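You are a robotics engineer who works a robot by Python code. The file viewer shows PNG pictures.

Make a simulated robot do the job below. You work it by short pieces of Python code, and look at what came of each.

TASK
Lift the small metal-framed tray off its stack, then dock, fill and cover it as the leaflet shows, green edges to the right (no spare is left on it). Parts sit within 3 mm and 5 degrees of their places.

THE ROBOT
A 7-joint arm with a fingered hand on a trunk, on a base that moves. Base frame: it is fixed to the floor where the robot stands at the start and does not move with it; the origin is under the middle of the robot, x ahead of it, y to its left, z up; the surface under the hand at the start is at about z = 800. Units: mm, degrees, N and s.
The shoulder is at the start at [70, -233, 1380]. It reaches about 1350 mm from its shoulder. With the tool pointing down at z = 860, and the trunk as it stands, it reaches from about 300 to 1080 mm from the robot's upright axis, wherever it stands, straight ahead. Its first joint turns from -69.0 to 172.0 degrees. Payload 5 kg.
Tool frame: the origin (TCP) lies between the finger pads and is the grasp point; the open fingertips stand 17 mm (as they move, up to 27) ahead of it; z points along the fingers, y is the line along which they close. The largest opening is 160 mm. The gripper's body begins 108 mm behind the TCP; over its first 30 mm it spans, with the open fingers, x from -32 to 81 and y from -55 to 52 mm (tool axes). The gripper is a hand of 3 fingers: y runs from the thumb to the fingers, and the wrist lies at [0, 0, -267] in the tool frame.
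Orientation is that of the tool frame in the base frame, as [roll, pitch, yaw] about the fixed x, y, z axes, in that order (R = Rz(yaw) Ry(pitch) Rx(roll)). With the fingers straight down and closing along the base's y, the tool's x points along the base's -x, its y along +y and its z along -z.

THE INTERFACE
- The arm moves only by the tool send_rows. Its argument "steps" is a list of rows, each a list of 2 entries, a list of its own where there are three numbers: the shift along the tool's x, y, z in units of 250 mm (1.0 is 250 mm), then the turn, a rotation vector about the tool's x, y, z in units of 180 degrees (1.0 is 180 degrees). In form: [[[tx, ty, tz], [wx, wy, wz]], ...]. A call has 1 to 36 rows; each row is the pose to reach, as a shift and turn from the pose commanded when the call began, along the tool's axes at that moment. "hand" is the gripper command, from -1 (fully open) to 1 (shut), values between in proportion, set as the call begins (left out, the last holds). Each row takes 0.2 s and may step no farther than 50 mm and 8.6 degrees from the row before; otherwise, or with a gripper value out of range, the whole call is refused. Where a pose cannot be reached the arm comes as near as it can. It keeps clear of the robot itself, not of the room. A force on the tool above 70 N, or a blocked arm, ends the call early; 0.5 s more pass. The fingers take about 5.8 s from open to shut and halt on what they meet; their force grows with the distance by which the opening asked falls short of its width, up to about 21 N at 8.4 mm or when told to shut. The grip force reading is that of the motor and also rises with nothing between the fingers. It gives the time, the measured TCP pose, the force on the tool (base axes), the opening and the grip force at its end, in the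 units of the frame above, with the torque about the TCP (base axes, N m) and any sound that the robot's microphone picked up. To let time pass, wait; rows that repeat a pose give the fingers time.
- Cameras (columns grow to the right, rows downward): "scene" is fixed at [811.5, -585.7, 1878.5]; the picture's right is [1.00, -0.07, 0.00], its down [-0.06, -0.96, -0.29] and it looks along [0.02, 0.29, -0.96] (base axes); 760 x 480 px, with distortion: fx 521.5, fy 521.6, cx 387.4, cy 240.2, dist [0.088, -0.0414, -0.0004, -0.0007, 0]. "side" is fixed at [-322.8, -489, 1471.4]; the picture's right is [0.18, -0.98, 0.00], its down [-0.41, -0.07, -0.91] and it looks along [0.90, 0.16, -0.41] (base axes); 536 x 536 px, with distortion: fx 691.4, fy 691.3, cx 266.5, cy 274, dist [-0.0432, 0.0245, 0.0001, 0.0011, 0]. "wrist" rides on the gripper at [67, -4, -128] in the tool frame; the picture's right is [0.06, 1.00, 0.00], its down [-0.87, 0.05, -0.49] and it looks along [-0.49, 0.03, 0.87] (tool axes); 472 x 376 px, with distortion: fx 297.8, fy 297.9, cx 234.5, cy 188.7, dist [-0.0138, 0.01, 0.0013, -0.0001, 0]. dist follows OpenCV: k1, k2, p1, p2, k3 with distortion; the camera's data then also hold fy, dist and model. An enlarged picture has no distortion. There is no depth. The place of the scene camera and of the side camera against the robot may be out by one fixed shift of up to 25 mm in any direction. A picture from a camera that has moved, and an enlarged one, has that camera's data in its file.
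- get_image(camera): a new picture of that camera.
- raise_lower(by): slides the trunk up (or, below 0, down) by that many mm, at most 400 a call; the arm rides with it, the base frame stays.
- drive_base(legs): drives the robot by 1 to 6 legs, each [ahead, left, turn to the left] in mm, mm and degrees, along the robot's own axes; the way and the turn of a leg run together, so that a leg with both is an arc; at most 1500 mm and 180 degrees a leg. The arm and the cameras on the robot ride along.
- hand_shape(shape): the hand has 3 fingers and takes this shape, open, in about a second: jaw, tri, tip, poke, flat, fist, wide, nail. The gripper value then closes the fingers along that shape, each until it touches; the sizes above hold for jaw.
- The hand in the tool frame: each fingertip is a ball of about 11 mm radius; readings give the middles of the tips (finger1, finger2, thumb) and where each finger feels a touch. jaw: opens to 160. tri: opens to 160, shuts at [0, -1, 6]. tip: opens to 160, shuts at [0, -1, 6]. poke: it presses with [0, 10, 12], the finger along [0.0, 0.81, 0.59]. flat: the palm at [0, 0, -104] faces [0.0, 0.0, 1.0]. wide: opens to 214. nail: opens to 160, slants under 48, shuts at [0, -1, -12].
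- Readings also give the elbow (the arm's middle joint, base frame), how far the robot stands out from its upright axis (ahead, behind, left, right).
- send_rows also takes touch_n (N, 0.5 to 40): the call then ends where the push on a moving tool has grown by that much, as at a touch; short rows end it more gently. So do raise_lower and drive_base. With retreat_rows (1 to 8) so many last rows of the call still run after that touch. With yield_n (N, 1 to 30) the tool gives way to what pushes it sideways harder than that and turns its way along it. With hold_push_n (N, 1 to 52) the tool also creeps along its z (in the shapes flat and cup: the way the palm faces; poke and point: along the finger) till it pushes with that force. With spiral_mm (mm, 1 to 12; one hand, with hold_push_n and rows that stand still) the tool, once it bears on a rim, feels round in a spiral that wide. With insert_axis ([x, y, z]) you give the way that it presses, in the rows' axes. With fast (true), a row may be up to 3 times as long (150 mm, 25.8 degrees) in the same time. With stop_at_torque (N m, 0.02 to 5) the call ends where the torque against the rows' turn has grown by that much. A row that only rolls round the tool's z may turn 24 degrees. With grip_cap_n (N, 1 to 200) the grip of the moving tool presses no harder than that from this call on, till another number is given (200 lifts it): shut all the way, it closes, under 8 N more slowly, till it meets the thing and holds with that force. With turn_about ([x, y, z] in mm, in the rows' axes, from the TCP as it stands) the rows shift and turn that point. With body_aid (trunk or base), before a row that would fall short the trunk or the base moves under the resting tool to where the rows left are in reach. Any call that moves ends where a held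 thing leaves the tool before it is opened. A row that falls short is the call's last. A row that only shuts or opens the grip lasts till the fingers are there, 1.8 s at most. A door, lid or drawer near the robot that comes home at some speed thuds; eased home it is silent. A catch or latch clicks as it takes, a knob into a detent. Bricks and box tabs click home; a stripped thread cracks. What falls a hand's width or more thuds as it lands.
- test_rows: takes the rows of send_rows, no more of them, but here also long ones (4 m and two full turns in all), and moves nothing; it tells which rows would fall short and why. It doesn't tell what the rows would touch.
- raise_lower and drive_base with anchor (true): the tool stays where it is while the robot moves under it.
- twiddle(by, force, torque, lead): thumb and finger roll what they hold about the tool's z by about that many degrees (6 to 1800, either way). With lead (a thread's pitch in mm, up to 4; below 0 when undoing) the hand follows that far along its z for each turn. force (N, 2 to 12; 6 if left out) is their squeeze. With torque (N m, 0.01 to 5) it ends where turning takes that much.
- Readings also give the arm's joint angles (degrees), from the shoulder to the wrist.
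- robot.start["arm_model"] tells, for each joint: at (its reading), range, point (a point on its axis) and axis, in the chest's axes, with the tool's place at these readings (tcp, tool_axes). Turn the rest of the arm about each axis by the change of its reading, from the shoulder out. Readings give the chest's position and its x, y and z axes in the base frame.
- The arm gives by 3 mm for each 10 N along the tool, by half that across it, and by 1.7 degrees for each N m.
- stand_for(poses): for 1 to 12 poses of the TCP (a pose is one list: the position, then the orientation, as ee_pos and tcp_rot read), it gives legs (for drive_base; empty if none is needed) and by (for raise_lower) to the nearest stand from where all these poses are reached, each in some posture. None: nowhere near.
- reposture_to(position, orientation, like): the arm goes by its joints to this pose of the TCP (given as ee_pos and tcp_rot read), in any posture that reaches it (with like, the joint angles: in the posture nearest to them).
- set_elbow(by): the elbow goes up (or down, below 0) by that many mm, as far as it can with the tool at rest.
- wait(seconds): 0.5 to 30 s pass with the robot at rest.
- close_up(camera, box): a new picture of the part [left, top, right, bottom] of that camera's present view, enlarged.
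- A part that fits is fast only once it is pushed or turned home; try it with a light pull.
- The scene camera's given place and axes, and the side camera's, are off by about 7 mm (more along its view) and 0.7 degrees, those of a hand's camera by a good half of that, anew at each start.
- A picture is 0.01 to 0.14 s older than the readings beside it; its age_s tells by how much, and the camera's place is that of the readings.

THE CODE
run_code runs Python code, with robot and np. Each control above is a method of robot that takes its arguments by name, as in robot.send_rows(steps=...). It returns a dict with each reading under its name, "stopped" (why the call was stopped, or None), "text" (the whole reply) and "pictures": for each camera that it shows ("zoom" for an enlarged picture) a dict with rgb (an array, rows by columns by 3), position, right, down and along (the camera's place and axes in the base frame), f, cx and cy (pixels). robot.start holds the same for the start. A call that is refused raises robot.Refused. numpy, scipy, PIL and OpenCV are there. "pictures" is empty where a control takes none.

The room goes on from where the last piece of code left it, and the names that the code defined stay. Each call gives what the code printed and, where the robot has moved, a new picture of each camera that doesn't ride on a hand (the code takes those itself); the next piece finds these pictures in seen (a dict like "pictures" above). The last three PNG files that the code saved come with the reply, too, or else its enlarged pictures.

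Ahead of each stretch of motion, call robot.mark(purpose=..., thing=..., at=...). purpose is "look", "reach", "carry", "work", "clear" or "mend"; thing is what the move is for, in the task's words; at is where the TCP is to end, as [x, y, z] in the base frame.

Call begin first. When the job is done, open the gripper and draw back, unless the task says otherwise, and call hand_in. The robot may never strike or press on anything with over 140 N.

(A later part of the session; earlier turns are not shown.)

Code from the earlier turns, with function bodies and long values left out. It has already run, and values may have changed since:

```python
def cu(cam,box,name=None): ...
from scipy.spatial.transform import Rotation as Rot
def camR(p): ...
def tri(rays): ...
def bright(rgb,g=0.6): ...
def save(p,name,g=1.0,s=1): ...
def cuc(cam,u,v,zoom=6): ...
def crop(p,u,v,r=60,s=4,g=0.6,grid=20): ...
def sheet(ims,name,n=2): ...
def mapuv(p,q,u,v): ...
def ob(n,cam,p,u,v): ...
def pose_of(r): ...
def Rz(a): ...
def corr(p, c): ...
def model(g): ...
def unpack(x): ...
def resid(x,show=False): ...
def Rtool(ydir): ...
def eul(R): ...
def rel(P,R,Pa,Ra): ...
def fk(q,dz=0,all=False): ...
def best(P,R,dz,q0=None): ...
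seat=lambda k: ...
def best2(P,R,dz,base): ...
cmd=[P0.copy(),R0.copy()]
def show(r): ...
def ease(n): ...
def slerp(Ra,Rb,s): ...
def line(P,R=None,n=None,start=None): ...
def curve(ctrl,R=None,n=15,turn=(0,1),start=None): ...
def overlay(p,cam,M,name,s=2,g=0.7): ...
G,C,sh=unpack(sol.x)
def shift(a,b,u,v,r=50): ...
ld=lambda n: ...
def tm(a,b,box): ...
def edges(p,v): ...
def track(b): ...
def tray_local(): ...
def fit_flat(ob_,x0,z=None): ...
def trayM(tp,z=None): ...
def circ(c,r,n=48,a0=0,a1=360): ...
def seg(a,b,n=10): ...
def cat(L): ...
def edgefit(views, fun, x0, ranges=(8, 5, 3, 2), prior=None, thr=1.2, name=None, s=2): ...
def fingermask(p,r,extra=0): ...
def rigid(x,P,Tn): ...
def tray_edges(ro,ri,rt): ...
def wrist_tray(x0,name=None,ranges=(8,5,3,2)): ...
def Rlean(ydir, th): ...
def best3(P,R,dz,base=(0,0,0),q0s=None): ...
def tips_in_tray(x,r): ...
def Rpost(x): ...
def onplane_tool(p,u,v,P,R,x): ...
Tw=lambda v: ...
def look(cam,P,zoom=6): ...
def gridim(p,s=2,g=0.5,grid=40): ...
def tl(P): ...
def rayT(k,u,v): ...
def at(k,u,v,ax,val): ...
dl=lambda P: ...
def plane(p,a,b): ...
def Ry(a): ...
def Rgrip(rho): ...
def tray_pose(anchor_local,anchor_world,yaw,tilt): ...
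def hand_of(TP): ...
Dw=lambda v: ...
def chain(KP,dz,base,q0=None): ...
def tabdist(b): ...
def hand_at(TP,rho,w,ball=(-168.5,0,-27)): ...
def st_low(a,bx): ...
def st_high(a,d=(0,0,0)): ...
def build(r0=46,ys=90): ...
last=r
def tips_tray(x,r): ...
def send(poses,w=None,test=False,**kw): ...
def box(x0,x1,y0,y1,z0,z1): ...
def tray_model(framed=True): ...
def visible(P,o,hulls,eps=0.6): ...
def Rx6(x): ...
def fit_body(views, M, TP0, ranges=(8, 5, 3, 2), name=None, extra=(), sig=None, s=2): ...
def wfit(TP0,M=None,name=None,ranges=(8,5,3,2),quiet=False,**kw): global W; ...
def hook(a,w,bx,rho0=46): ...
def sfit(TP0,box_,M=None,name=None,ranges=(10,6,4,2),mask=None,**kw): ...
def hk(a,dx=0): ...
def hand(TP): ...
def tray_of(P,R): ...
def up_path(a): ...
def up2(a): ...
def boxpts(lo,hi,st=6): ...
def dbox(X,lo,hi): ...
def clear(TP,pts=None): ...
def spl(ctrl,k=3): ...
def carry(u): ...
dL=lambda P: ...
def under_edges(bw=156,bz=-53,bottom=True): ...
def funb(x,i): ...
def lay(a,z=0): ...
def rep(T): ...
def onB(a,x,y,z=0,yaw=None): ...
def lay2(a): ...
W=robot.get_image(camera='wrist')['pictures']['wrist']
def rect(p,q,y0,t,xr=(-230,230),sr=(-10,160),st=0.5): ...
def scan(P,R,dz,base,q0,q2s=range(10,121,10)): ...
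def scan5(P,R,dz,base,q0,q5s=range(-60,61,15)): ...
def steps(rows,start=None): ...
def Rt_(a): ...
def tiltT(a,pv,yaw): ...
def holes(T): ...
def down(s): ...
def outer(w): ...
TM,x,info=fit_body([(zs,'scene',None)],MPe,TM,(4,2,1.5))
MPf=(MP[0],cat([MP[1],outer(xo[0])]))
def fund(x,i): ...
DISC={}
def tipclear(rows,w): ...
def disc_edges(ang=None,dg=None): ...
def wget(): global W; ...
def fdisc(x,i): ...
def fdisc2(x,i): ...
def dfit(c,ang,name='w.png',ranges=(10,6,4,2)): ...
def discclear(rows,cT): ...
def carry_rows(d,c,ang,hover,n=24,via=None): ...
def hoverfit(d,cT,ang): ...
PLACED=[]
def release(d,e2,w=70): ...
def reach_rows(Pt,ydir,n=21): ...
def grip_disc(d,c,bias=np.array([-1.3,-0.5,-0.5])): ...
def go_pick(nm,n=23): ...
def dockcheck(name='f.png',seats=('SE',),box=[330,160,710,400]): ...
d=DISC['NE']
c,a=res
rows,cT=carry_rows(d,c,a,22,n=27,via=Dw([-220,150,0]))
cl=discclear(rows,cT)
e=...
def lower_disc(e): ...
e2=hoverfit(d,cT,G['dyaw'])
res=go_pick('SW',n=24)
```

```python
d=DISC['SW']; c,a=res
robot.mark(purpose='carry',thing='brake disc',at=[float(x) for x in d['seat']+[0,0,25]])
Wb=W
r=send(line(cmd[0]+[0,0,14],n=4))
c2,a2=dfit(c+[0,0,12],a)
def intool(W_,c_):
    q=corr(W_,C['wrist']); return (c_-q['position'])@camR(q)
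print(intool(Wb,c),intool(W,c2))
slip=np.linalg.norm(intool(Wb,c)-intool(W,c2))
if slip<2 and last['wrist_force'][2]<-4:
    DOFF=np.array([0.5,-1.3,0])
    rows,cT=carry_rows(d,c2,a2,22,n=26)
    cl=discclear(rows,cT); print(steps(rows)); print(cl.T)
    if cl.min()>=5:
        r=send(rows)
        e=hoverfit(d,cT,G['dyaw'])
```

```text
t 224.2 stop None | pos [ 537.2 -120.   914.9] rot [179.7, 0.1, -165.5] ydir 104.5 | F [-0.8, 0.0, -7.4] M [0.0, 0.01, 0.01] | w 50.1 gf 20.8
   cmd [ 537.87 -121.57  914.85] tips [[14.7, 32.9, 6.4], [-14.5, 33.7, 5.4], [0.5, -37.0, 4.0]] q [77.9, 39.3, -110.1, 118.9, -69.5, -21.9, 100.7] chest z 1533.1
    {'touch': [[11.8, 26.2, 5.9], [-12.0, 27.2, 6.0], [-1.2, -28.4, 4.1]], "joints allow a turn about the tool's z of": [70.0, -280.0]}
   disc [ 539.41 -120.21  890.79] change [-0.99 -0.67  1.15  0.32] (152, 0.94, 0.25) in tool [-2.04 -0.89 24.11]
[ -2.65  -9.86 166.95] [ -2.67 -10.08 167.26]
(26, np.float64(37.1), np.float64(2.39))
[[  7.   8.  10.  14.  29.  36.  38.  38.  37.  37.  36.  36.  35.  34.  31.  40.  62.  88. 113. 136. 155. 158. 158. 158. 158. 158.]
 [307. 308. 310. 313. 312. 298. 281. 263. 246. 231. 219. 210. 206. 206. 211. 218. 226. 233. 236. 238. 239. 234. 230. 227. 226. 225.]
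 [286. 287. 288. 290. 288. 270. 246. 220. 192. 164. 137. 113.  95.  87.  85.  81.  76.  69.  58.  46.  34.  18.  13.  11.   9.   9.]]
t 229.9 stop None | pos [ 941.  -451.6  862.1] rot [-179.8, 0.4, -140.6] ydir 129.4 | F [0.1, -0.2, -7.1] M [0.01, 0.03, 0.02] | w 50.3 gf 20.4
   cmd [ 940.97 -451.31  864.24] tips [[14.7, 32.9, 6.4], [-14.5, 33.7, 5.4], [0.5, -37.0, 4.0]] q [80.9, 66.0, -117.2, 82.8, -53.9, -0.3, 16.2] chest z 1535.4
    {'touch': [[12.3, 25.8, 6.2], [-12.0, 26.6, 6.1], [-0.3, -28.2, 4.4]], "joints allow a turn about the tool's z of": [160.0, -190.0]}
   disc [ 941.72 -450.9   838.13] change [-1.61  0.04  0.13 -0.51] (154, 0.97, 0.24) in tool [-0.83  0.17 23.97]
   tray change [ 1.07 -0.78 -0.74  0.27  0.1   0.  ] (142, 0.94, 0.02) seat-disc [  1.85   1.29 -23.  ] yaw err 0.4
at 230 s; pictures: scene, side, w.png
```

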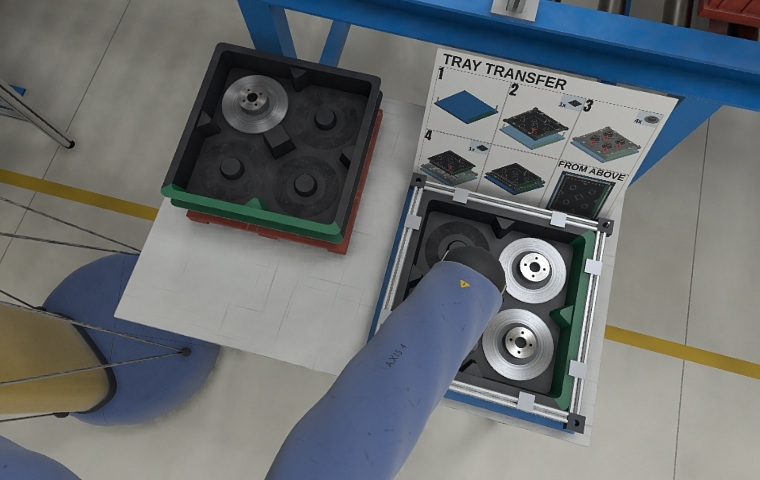

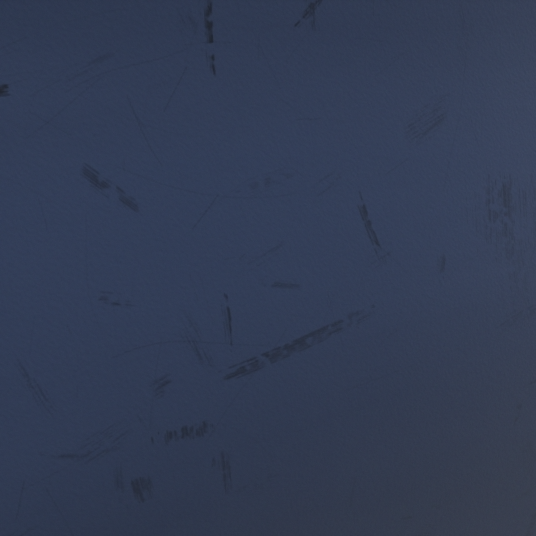

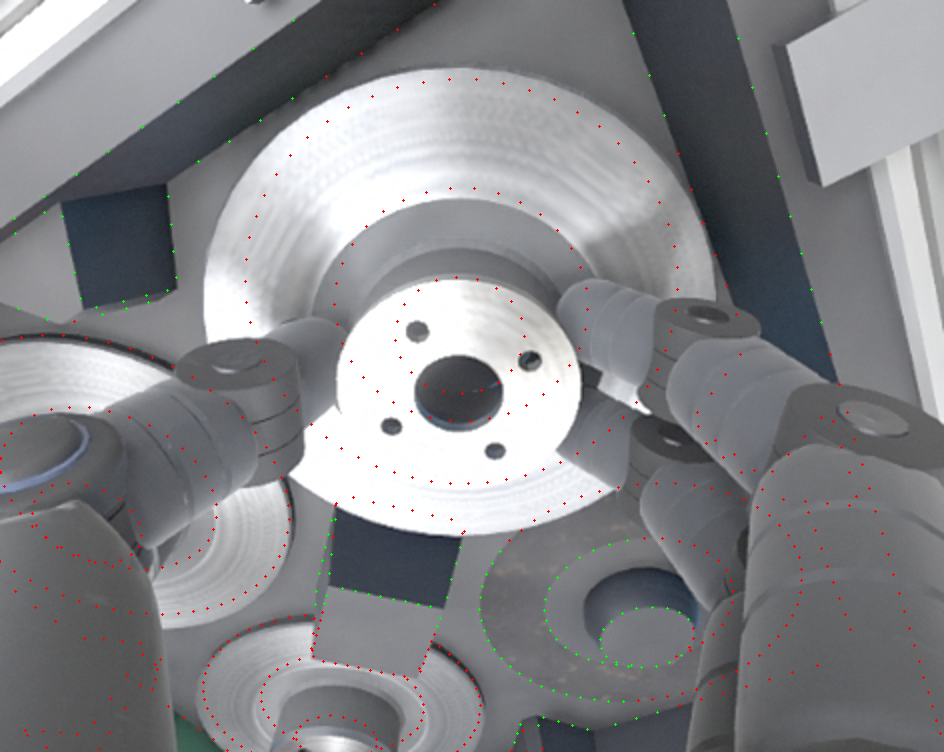

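```python
r=lower_disc(e-[1.0,0.7,0])
e2=hoverfit(d,cT,G['dyaw'])
def release(d,e2,w=70,dz=-0.7):
    Pc=cmd[0]+np.r_[np.clip(e2[:2]*0.7,-1.2,1.2),dz]
    robot.mark(purpose='clear',thing='brake disc',at=[float(x) for x in Pc+[0,0,60]])
    r=send([(Pc,cmd[1])]*2,w=w); PLACED.append(d['seat']-[0,0,2]); return r
def grip_disc(d,c,bias=np.array([-0.6,-0.2,0.8])):
    P,R=pose_of(last)
    tgt=c+[0,0,25]-R[:,1]*0.3+bias
    r=send(line(cmd[0]+(tgt-P),n=5))
    if r['stopped']: return None
    cc,aa=dfit(c,d['ang'],None); P,R=pose_of(last); t=R.T@(cc-P); print('   in camera',intool(W,cc))
    if np.abs(t[:2]).max()>3.5 or not 23<t[2]<28.5 or last['wrist_force'][2]>2.5: print('not shutting'); return None
    return send([tuple(cmd)]*2,w=0)
if np.linalg.norm(e2[:2])<2.2 and e2[2]>-2.8:
    r=release(d,e2,dz=0)
    if last['gripper_width']<57: r=send([tuple(cmd)]*2)
    SOFF=np.array([-0.5,-1.5,1.5])
    res=go_pick('NW',n=23)
    dockcheck(seats=('SE','NE','SW'))
```

```text
t 232.2 stop stopped in row 9: the force on the tool changed by as much as was asked; the commanded pose now lies on the row's line, as far along as the tool got | pos [ 941.2 -451.1  840.3] rot [179.9, 0.2, -140.5] ydir 129.5 | F [-0.2, -0.8, -6.4] M [0.05, 0.07, 0.01] | w 50.0 gf 21.1
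   cmd [ 941.2 -451.1  840.3] tips [[14.7, 32.9, 6.4], [-14.5, 33.7, 5.4], [0.5, -37.0, 4.0]] q [78.7, 64.7, -116.9, 80.6, -52.2, 0.5, 15.6] chest z 1535.3
    {'touch': [[12.3, 26.5, 6.2], [-11.9, 27.1, 6.6], [-1.4, -27.9, 4.3]], "joints allow a turn about the tool's z of": [160.0, -190.0], 'stopped in row 9': "the force on the tool changed by as much as was asked; the commanded pose now lies on the row's line, as far along as the tool got"}
   disc [ 942.23 -449.64  815.4 ] change [-1.15  0.76 -0.8  -0.53] (148, 0.95, 0.22) in tool [-1.64  0.43 24.91]
   tray change [ 0.76 -0.61 -1.47  0.2   0.14  0.  ] (128, 0.96, 0.21) seat-disc [ 0.99  0.13 -0.86] yaw err 0.42
t 233.8 stop None | pos [ 942.6 -449.9  841.3] rot [-180.0, 0.3, -140.6] ydir 129.4 | F [-0.6, -0.3, 1.2] M [0.06, 0.01, -0.01] | w 69.8 gf 0.1
   cmd [ 941.89 -451.01  840.3 ] tips [[15.8, 44.7, 5.7], [-15.2, 45.4, 5.8], [0.1, -47.2, 3.6]] q [78.6, 64.6, -116.9, 80.4, -52.2, 0.5, 15.6] chest z 1534.0
    {'touch': [None, [-10.6, 47.3, 19.3], None], "joints allow a turn about the tool's z of": [160.0, -190.0]}
(23, np.float64(45.6), np.float64(0.87))
t 238.8 stop None | pos [585.9  27.9 938.9] rot [-180.0, 0.4, -132.1] ydir 137.9 | F [-0.7, -0.7, 1.0] M [0.0, -0.02, -0.01] | w 69.8 gf 0.1
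   cmd [584.53  27.13 936.28] tips [[15.8, 44.7, 5.7], [-15.2, 45.4, 5.8], [0.1, -47.2, 3.6]] q [82.4, 27.5, -108.9, 102.7, -69.5, -12.1, 64.1] chest z 1535.3
    {"joints allow a turn about the tool's z of": [110.0, -250.0]}
   disc [584.34  27.94 876.61] change [-0.69 -0.68 -0.16 -0.03] (203, 0.97, 0.24) in tool [ 1.45  1.19 62.28]
t 240.2 stop None | pos [584.8  28.9 902.5] rot [-180.0, 0.4, -132.1] ydir 137.9 | F [-0.1, 0.8, 0.4] M [0.02, -0.01, -0.02] | w 69.8 gf 0.0
   cmd [582.6   26.77 899.79] tips [[15.8, 44.7, 5.7], [-15.2, 45.4, 5.8], [0.1, -47.2, 3.6]] q [79.7, 26.7, -109.6, 99.9, -67.5, -13.9, 62.0] chest z 1535.3
    {"joints allow a turn about the tool's z of": [110.0, -240.0]}
   disc [585.71  27.53 876.87] change [ 1.38 -0.42  0.25  0.11] (186, 0.97, 0.23) in tool [ 0.58 -1.6  25.63]
   in camera [ -2.26 -12.67 166.79]
t 241.8 stop None | pos [585.4  28.1 900.1] rot [-179.9, 0.4, -132.1] ydir 137.9 | F [1.2, 0.3, 0.2] M [0.04, 0.04, -0.02] | w 50.3 gf 20.9
   cmd [582.6   26.77 899.79] tips [[14.6, 34.8, 5.7], [-15.1, 33.8, 5.3], [0.7, -37.2, 3.8]] q [79.6, 26.8, -109.6, 100.0, -67.4, -13.9, 62.0] chest z 1535.2
    {'mean force': [0.02, 0.06, 0.11], 'touch': [[12.0, 27.7, 7.5], [-10.7, 27.7, 6.2], [0.6, -27.9, 4.6]], "joints allow a turn about the tool's z of": [110.0, -240.0]}
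   disc [583.3   28.54 876.59] change [-1.04  0.6  -0.03  0.12] (158, 0.97, 0.23) in tool [ 1.24  1.89 23.5 ]
   placed SE [0.73 1.15 0.06] (242, 1.0, 0.01)
   placed NE [ 0.91  0.87 -0.07] (238, 0.99, 0.01)
   placed SW [-0.93  0.82 -0.3 ] (242, 1.0, 0.0)
at 242 s; pictures: scene, side, w0.png, w.png, f.png
```

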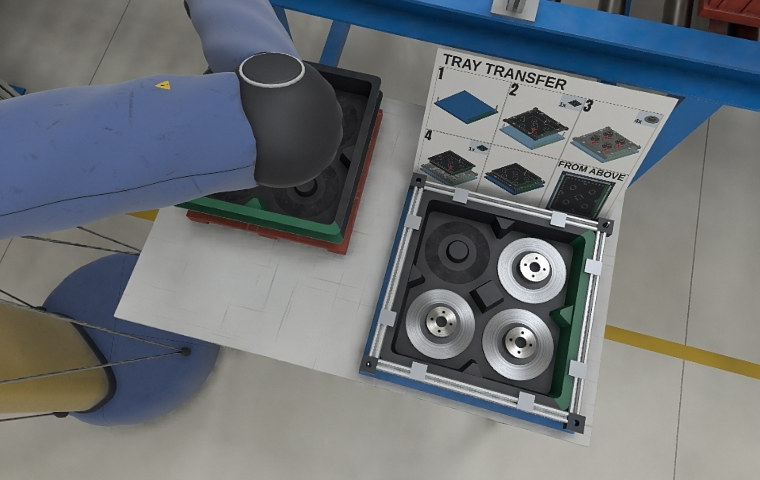

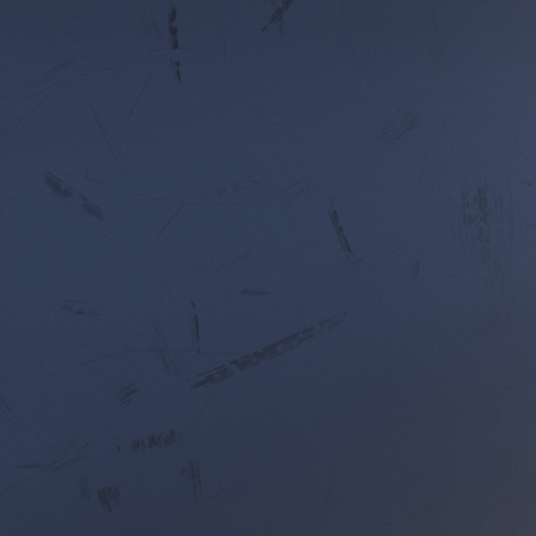

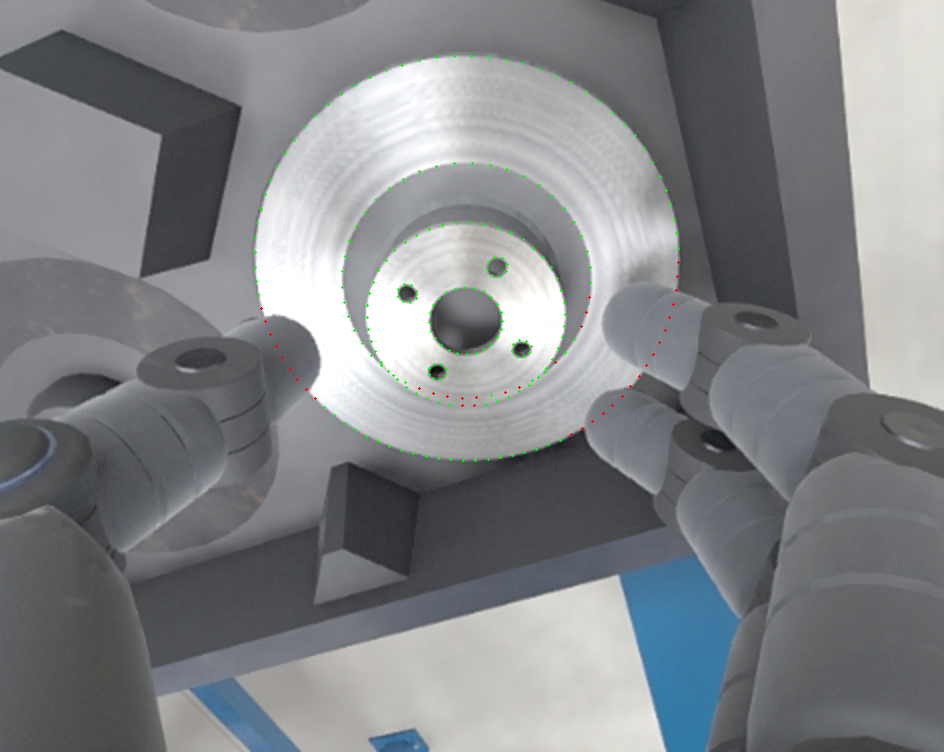

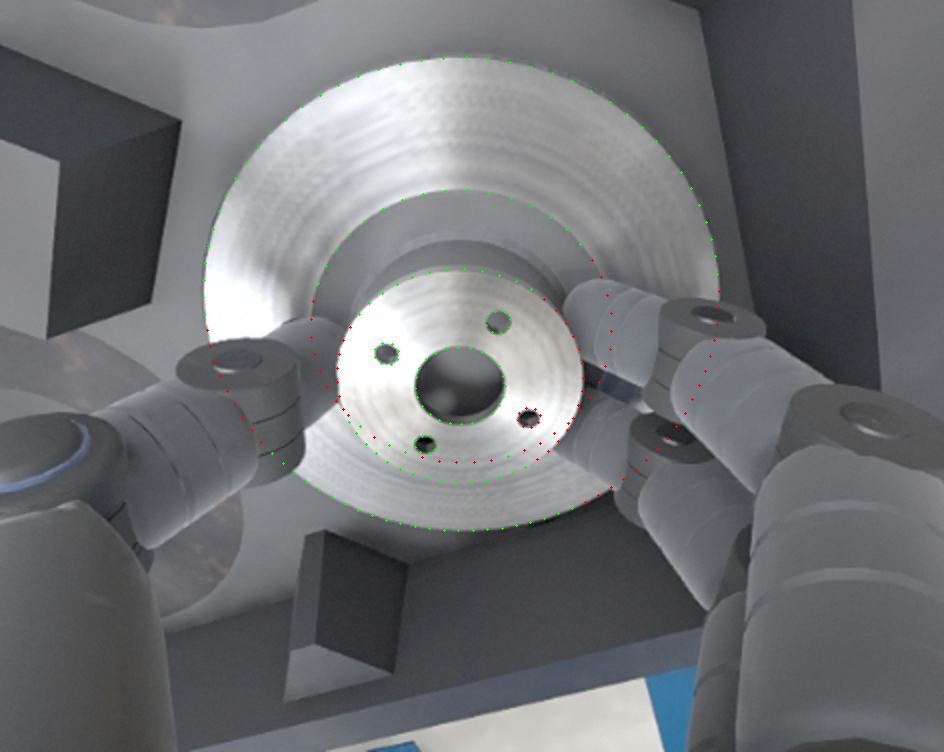

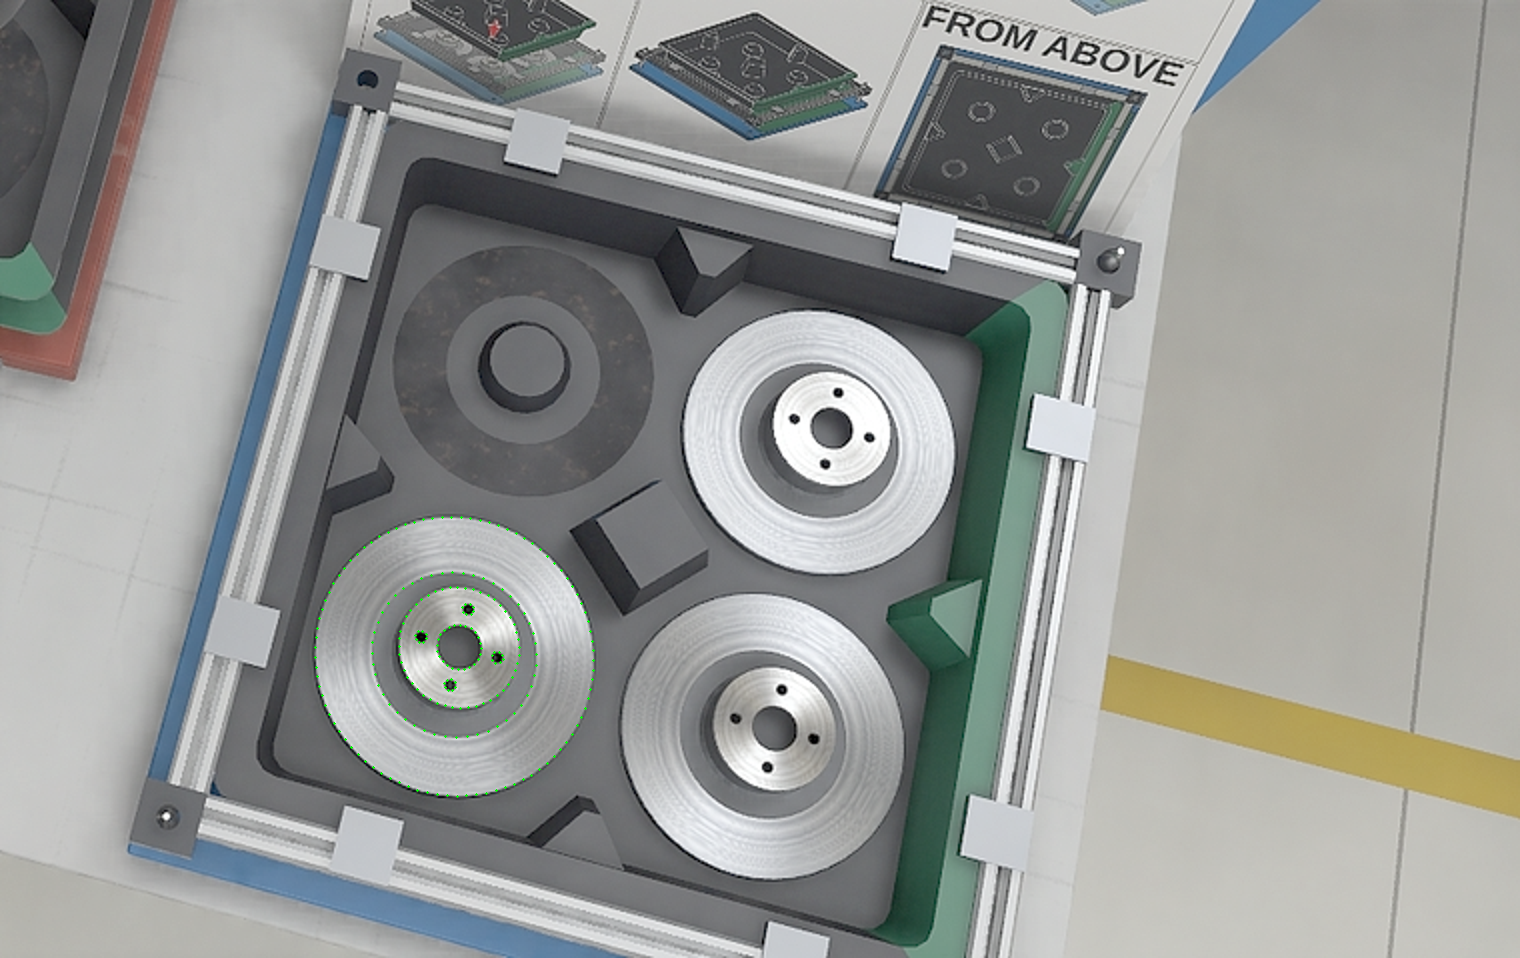

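```python
d=DISC['NW']; c,a=res
DOFF=np.array([0.5,-1.0,0])
rows,cT=carry_rows(d,c,a,22,n=27,via=Dw([-300,160,0]))
cl=discclear(rows,cT); print(steps(rows)); print(cl.T)
if cl.min()>=5:
    robot.mark(purpose='carry',thing='brake disc',at=[float(x) for x in d['seat']+[0,0,25]])
    r=send(rows)
    e=hoverfit(d,cT,G['dyaw'])
    if not r['stopped'] and np.linalg.norm(e[:2])<5 and -32<e[2]<-18:
        r=lower_disc(e-[0.4,0.6,0])
        e2=hoverfit(d,cT,G['dyaw'])
```

```text
(27, np.float64(37.1), np.float64(3.87))
[[  4.   5.   8.  11.  20.  41.  46.  47.  47.  46.  40.  37.  36.  35.  35.  34.  47.  70.  96. 120. 142. 160. 162. 162. 162. 162. 162.]
 [290. 290. 289. 289. 287. 277. 254. 228. 201. 174. 147. 123. 103.  88.  81.  82.  89.  96. 101. 104. 105. 104.  94.  86.  80.  76.  75.]
 [294. 294. 295. 296. 298. 292. 270. 244. 217. 188. 160. 133. 110.  93.  88.  87.  84.  78.  68.  57.  45.  33.  19.  15.  12.  11.  11.]]
at 242 s; pictures: none, as the robot has not moved
```

```python
robot.mark(purpose='carry',thing='brake disc',at=[float(x) for x in d['seat']+[0,0,25]])
r=send(rows)
e=hoverfit(d,cT,G['dyaw'])
if not r['stopped'] and np.linalg.norm(e[:2])<5 and -32<e[2]<-18:
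    r=lower_disc(e-[0.4,0.6,0])
    e2=hoverfit(d,cT,G['dyaw'])
zs=cu('scene',[110,30,430,245])
TM,x,info=fit_body([(zs,'scene',None)],MPf,TM,(4,2,1.5),'f.png'); print(TM[0],np.array(eul(TM[1])),x,info)
```

```text
t 247.7 stop None | pos [ 995.4 -305.6  866. ] rot [179.9, 0.2, -173.7] ydir 96.3 | F [0.0, -0.6, -7.6] M [-0.03, 0.01, 0.0] | w 49.8 gf 20.4
   cmd [ 992.49 -306.41  863.63] tips [[14.6, 34.8, 5.7], [-15.1, 33.8, 5.3], [0.7, -37.2, 3.8]] q [78.2, 52.2, -110.5, 69.5, -59.0, 2.6, 50.9] chest z 1535.8
    {'touch': [[11.0, 28.1, 6.2], [-11.0, 27.1, 6.4], [0.3, -27.7, 4.0]], "joints allow a turn about the tool's z of": [130.0, -230.0]}
   disc [ 993.76 -305.68  840.8 ] change [-0.27 -1.88 -1.7   0.65] (159, 0.95, 0.23) in tool [ 1.73  0.05 25.2 ]
   tray change [ 1.   -0.5  -0.45  0.24  0.05  0.06] (74, 0.99, 0.2) seat-disc [ -2.09   1.91 -25.17] yaw err -0.7
t 250.1 stop stopped in row 9: the force on the tool changed by as much as was asked; the commanded pose now lies on the row's line, as far along as the tool got | pos [ 990.4 -303.5  840.6] rot [179.8, 0.3, -173.6] ydir 96.4 | F [2.1, 0.0, -5.8] M [0.06, 0.06, 0.03] | w 49.4 gf 20.8
   cmd [ 990.4 -303.5  840.6] tips [[14.5, 34.3, 6.0], [-15.1, 33.8, 5.3], [0.7, -37.2, 3.8]] q [76.1, 51.2, -110.2, 67.9, -57.4, 2.4, 50.6] chest z 1535.8
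    {'touch': [[11.6, 28.5, 6.3], [-11.2, 27.5, 6.0], [-0.7, -27.6, 4.7]], "joints allow a turn about the tool's z of": [130.0, -240.0], 'stopped in row 9': "the force on the tool changed by as much as was asked; the commanded pose now lies on the row's line, as far along as the tool got"}
   disc [ 991.24 -304.18  814.97] change [ 2.17 -2.51 -2.13  0.43] (154, 0.94, 0.23) in tool [-0.62 -0.85 25.63]
   tray change [ 1.63 -1.46 -1.65  0.22  0.05 -0.02] (62, 1.0, 0.05) seat-disc [ 1.2  -0.51 -0.58] yaw err -0.57
[635.9  -67.33 927.23] [ -0.07  -0.05 -16.76] [ 0.03 -0.45  0.56  0.04  0.    0.03] (828, 0.96, 0.24)
at 250 s; pictures: scene, side, w.png, f.png
```

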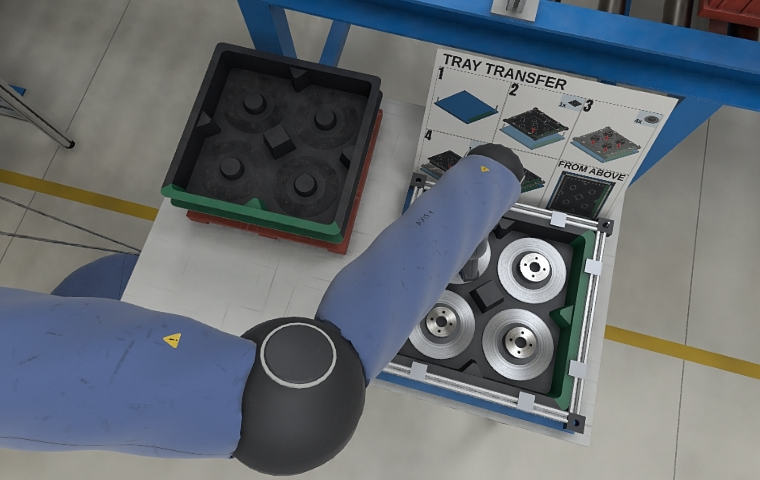

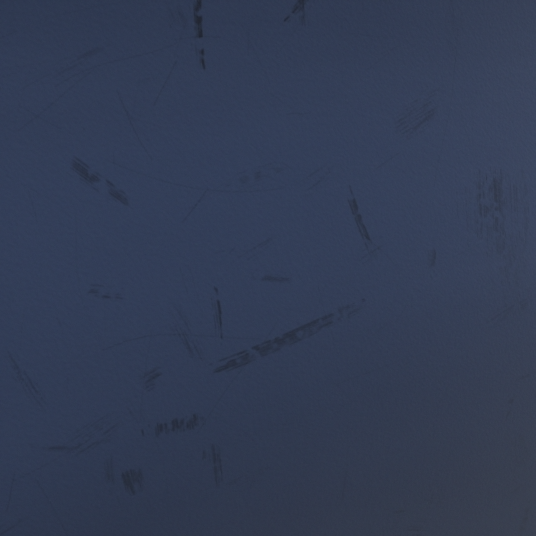

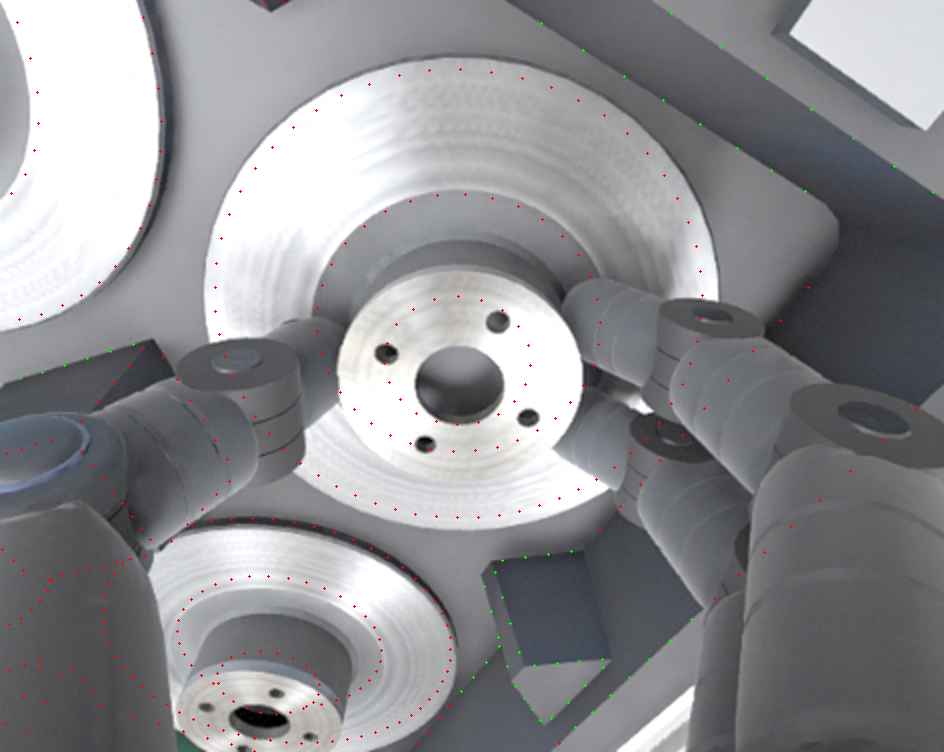

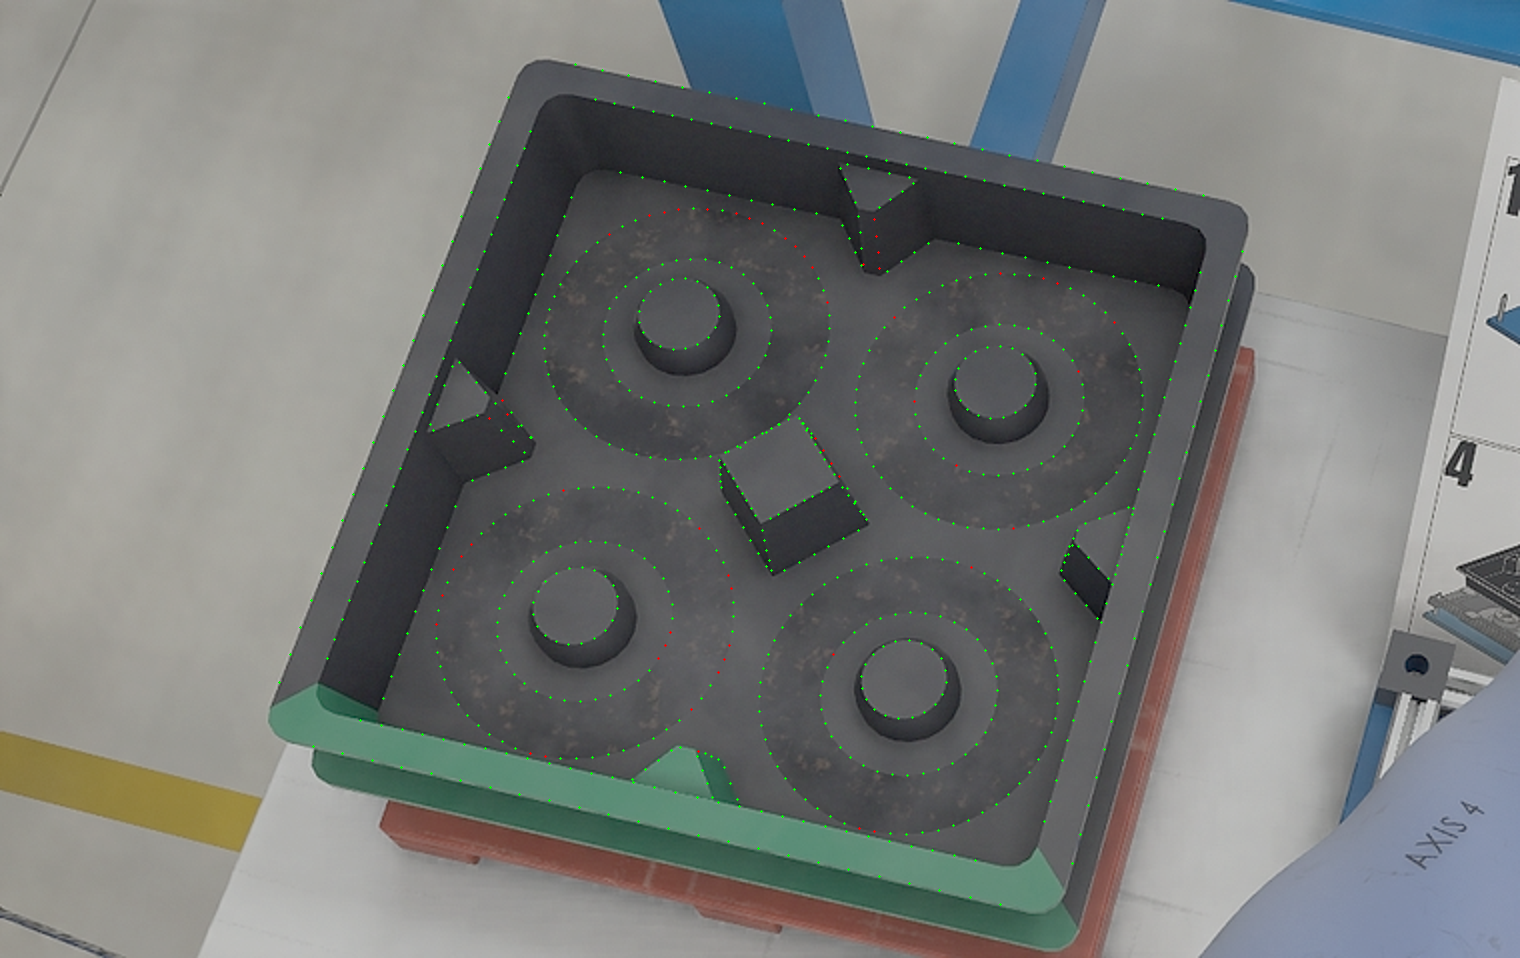

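```python
r=release(d,e2,w=64,dz=-0.3)
if last['gripper_width']<57: r=send([tuple(cmd)]*2)
yM=eul(TM[1])[2]; Pf=TM[0]+[0,0,-49.9]
rows=reach_rows(Pf+[-2,-1,60],yM+135,n=20); print(steps(rows))
robot.mark(purpose='reach',thing='cover tray',at=[float(x) for x in Pf+[0,0,21.5]])
r=send(rows)
TMw=wfit(TM,M=MPf,name='w.png',sig=[3,3,3,.3,.3,.3])
dockcheck(seats=('SE','NE','SW','NW'))
Wq=corr(W,C['wrist']); Pm,Rm=pose_of(last); print('cam in tool',Rm.T@(Wq['position']-Pm),Rm.T@(np.array(W['position'])-Pm),C['wrist'])
```

```text
t 251.8 stop None | pos [ 990.3 -305.2  841.1] rot [179.7, 0.3, -173.6] ydir 96.4 | F [-0.7, -0.6, 2.1] M [0.12, 0.0, -0.02] | w 65.2 gf 0.0
   cmd [ 991.24 -303.86  840.3 ] tips [[15.9, 44.0, 7.4], [-15.2, 45.3, 7.4], [0.1, -43.6, 5.1]] q [75.9, 51.1, -110.1, 67.4, -57.4, 2.7, 50.3] chest z 1535.6
    {'touch': [[19.4, 44.8, 19.0], [-11.9, 46.0, 19.7], None], "joints allow a turn about the tool's z of": [130.0, -240.0]}
(20, np.float64(39.8), np.float64(2.5))
t 256.2 stop None | pos [634.2 -67.5 936.1] rot [-179.8, 0.3, -152.1] ydir 117.9 | F [-0.7, -0.3, 0.2] M [-0.01, 0.01, 0.03] | w 63.0 gf 0.0
   cmd [633.9  -68.33 937.33] tips [[14.8, 43.7, 6.8], [-15.2, 42.7, 6.7], [0.1, -43.6, 5.1]] q [80.9, 38.4, -107.8, 107.5, -69.7, -14.5, 77.7] chest z 1536.1
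    {"joints allow a turn about the tool's z of": [100.0, -260.0]}
   body [634.75 -66.84 924.26] change [-1.15  0.49 -2.97  0.23  0.23  0.  ] (370, 0.97, 0.22)
   tips in tray [[-41.6, 19.9, 4.6], [-19.5, 40.3, 4.9], [30.2, -31.9, 7.1]] touch [] rho 0.6 tool x [-0.71 -0.7  -0.01]
   placed SE [0.73 1.15 0.16] (242, 1.0, 0.01)
   placed NE [ 0.9   0.87 -0.15] (238, 0.99, 0.0)
   placed SW [-0.93  0.82 -0.28] (242, 1.0, 0.01)
   placed NW [-0.94  0.81  0.61] (242, 0.99, 0.0)
cam in tool [  72.44   -0.73 -125.87] [  68.35   -3.84 -126.85] [ 3.36 -3.87 -1.06  0.17 -0.22  0.2 ]
at 256 s; pictures: scene, side, w.png, f.png
```

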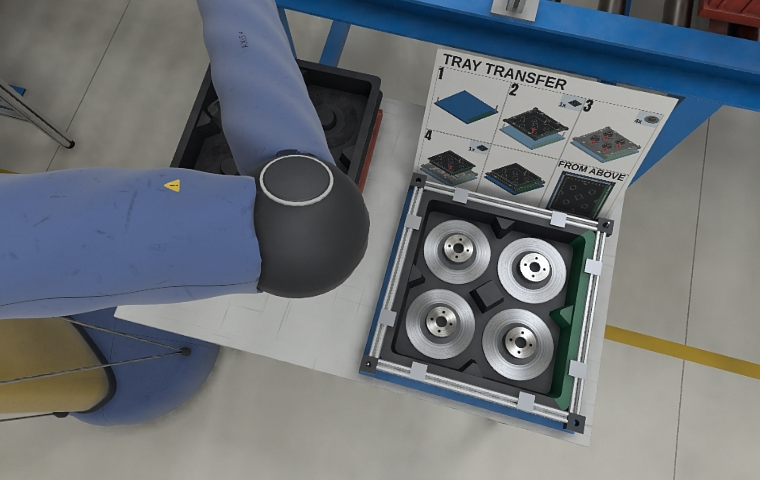

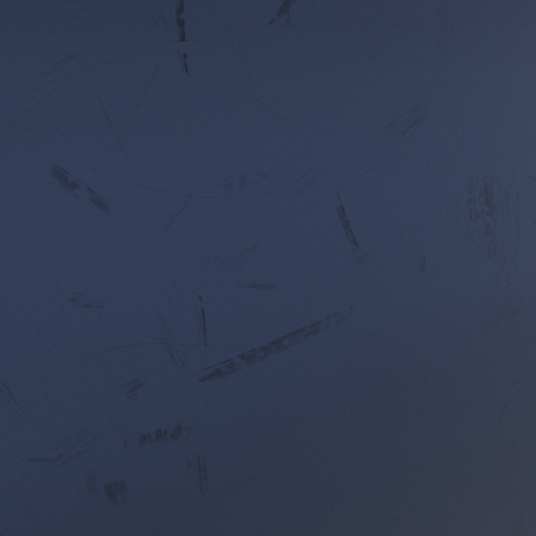

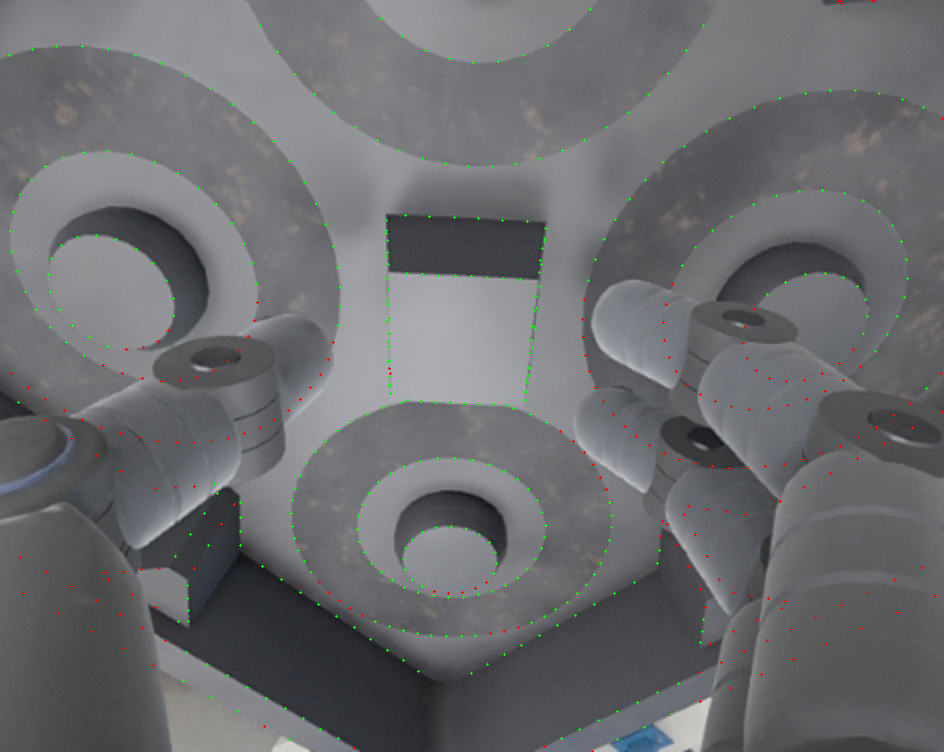

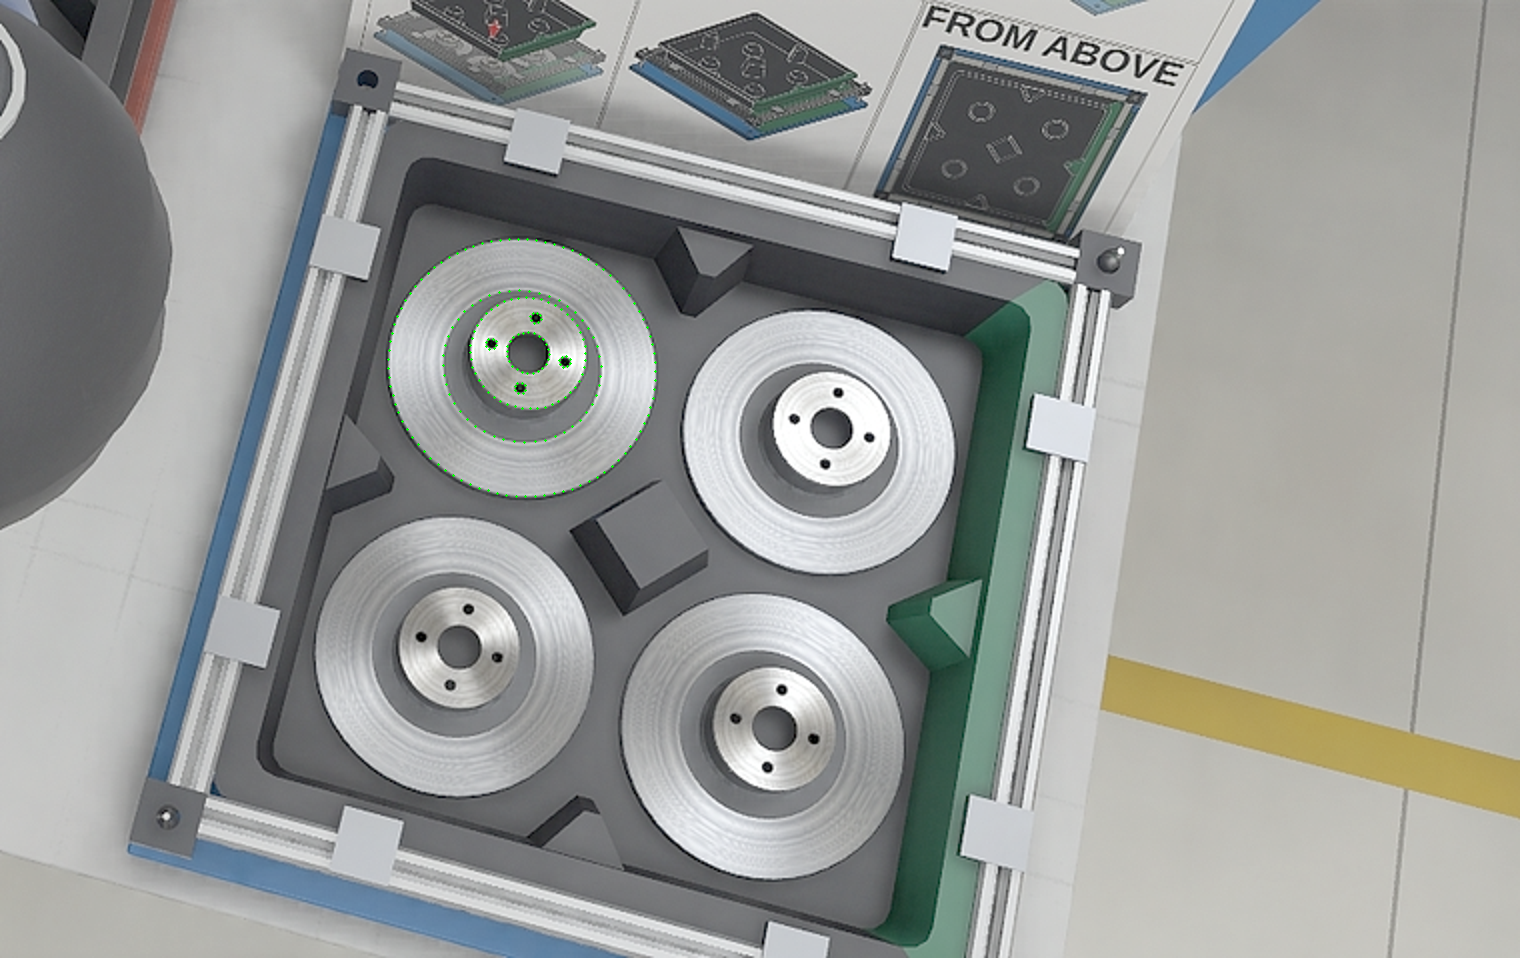

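```python
def body_in_tool(T,pt=(0,0,-49.9)):
    Pm,Rm=pose_of(last); nz=Rm.T@(np.array(W['position'])-Pm)-[67,-4,-128]
    t=Rm.T@(T[0]+T[1]@pt-Pm)-nz
    rv=np.degrees(Rot.from_matrix(Rm.T@T[1]@Rtool(135)).as_rotvec())
    print('   in tool',t,'rot',rv); return t
t=body_in_tool(TMw)
r=send(line(cmd[0]+cmd[1]@[t[0]*0.6,t[1],0]+[0,0,-(t[2]-21.8)],n=6))
TMw=wfit(TMw,M=MPf,name='w.png',sig=[3,3,3,.5,.5,.5]); t=body_in_tool(TMw)
if 'touch' not in last and abs(t[0])<2 and abs(t[1])<2.5 and t[2]<23.5:
    r=send([tuple(cmd)]*2,w=0)
    TMw=wfit(TMw,M=MPf,name='w.png',sig=[3,3,3,.5,.5,.5]); t=body_in_tool(TMw)
```

```text
in tool [-1.73  0.59 60.59] rot [-0.43  0.41 -0.34]
t 257.9 stop None | pos [636.  -66.9 896.7] rot [-179.8, 0.3, -152.1] ydir 117.9 | F [-0.1, 0.5, 0.3] M [-0.04, -0.01, 0.01] | w 63.0 gf 0.0
   cmd [634.54 -67.32 898.55] tips [[14.8, 43.7, 6.8], [-15.2, 42.7, 6.7], [0.1, -43.6, 5.1]] q [78.0, 37.6, -108.3, 104.6, -67.4, -16.3, 75.2] chest z 1536.1
    {"joints allow a turn about the tool's z of": [100.0, -260.0]}
   body [636.3  -67.   925.58] change [ 1.55 -0.16  1.32  0.05  0.08 -0.06] (272, 0.96, 0.18)
   tips in tray [[-41.3, 20.6, -36.2], [-19.3, 41.0, -35.8], [30.5, -31.1, -33.6]] touch [] rho 0.7 tool x [-0.71 -0.7  -0.01]
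   in tool [-0.48  0.52 22.06] rot [-0.51  0.45 -0.28]
t 259.4 stop None | pos [634.  -67.3 897.2] rot [-179.9, 0.3, -152.1] ydir 117.9 | F [0.7, 0.2, 0.3] M [0.04, 0.01, 0.0] | w 40.9 gf 21.0
   cmd [634.54 -67.32 898.55] tips [[15.7, 30.7, 7.0], [-15.0, 31.7, 6.1], [0.2, -31.0, 4.3]] q [77.9, 37.6, -108.3, 104.6, -67.2, -16.3, 75.2] chest z 1536.1
    {'mean force': [0.41, -0.05, 0.13], 'touch': [[15.1, 23.1, 7.5], [-14.9, 23.6, 7.4], [0.5, -23.4, 6.2]], "joints allow a turn about the tool's z of": [100.0, -260.0]}
   body [635.95 -66.99 924.12] change [-0.35  0.01 -1.46 -0.1  -0.17  0.13] (239, 0.99, 0.07)
   tips in tray [[-34.4, 10.0, -34.2], [-13.2, 32.2, -33.1], [19.9, -23.1, -31.1]] touch [[-28.6, 5.0, -34.6], [-7.6, 26.4, -34.3], [14.4, -17.9, -33.0]] rho 0.4 tool x [-0.71 -0.7  -0.01]
   in tool [-1.07  0.08 20.93] rot [-0.24  0.36 -0.41]
at 259 s; pictures: scene, side, w.png
```

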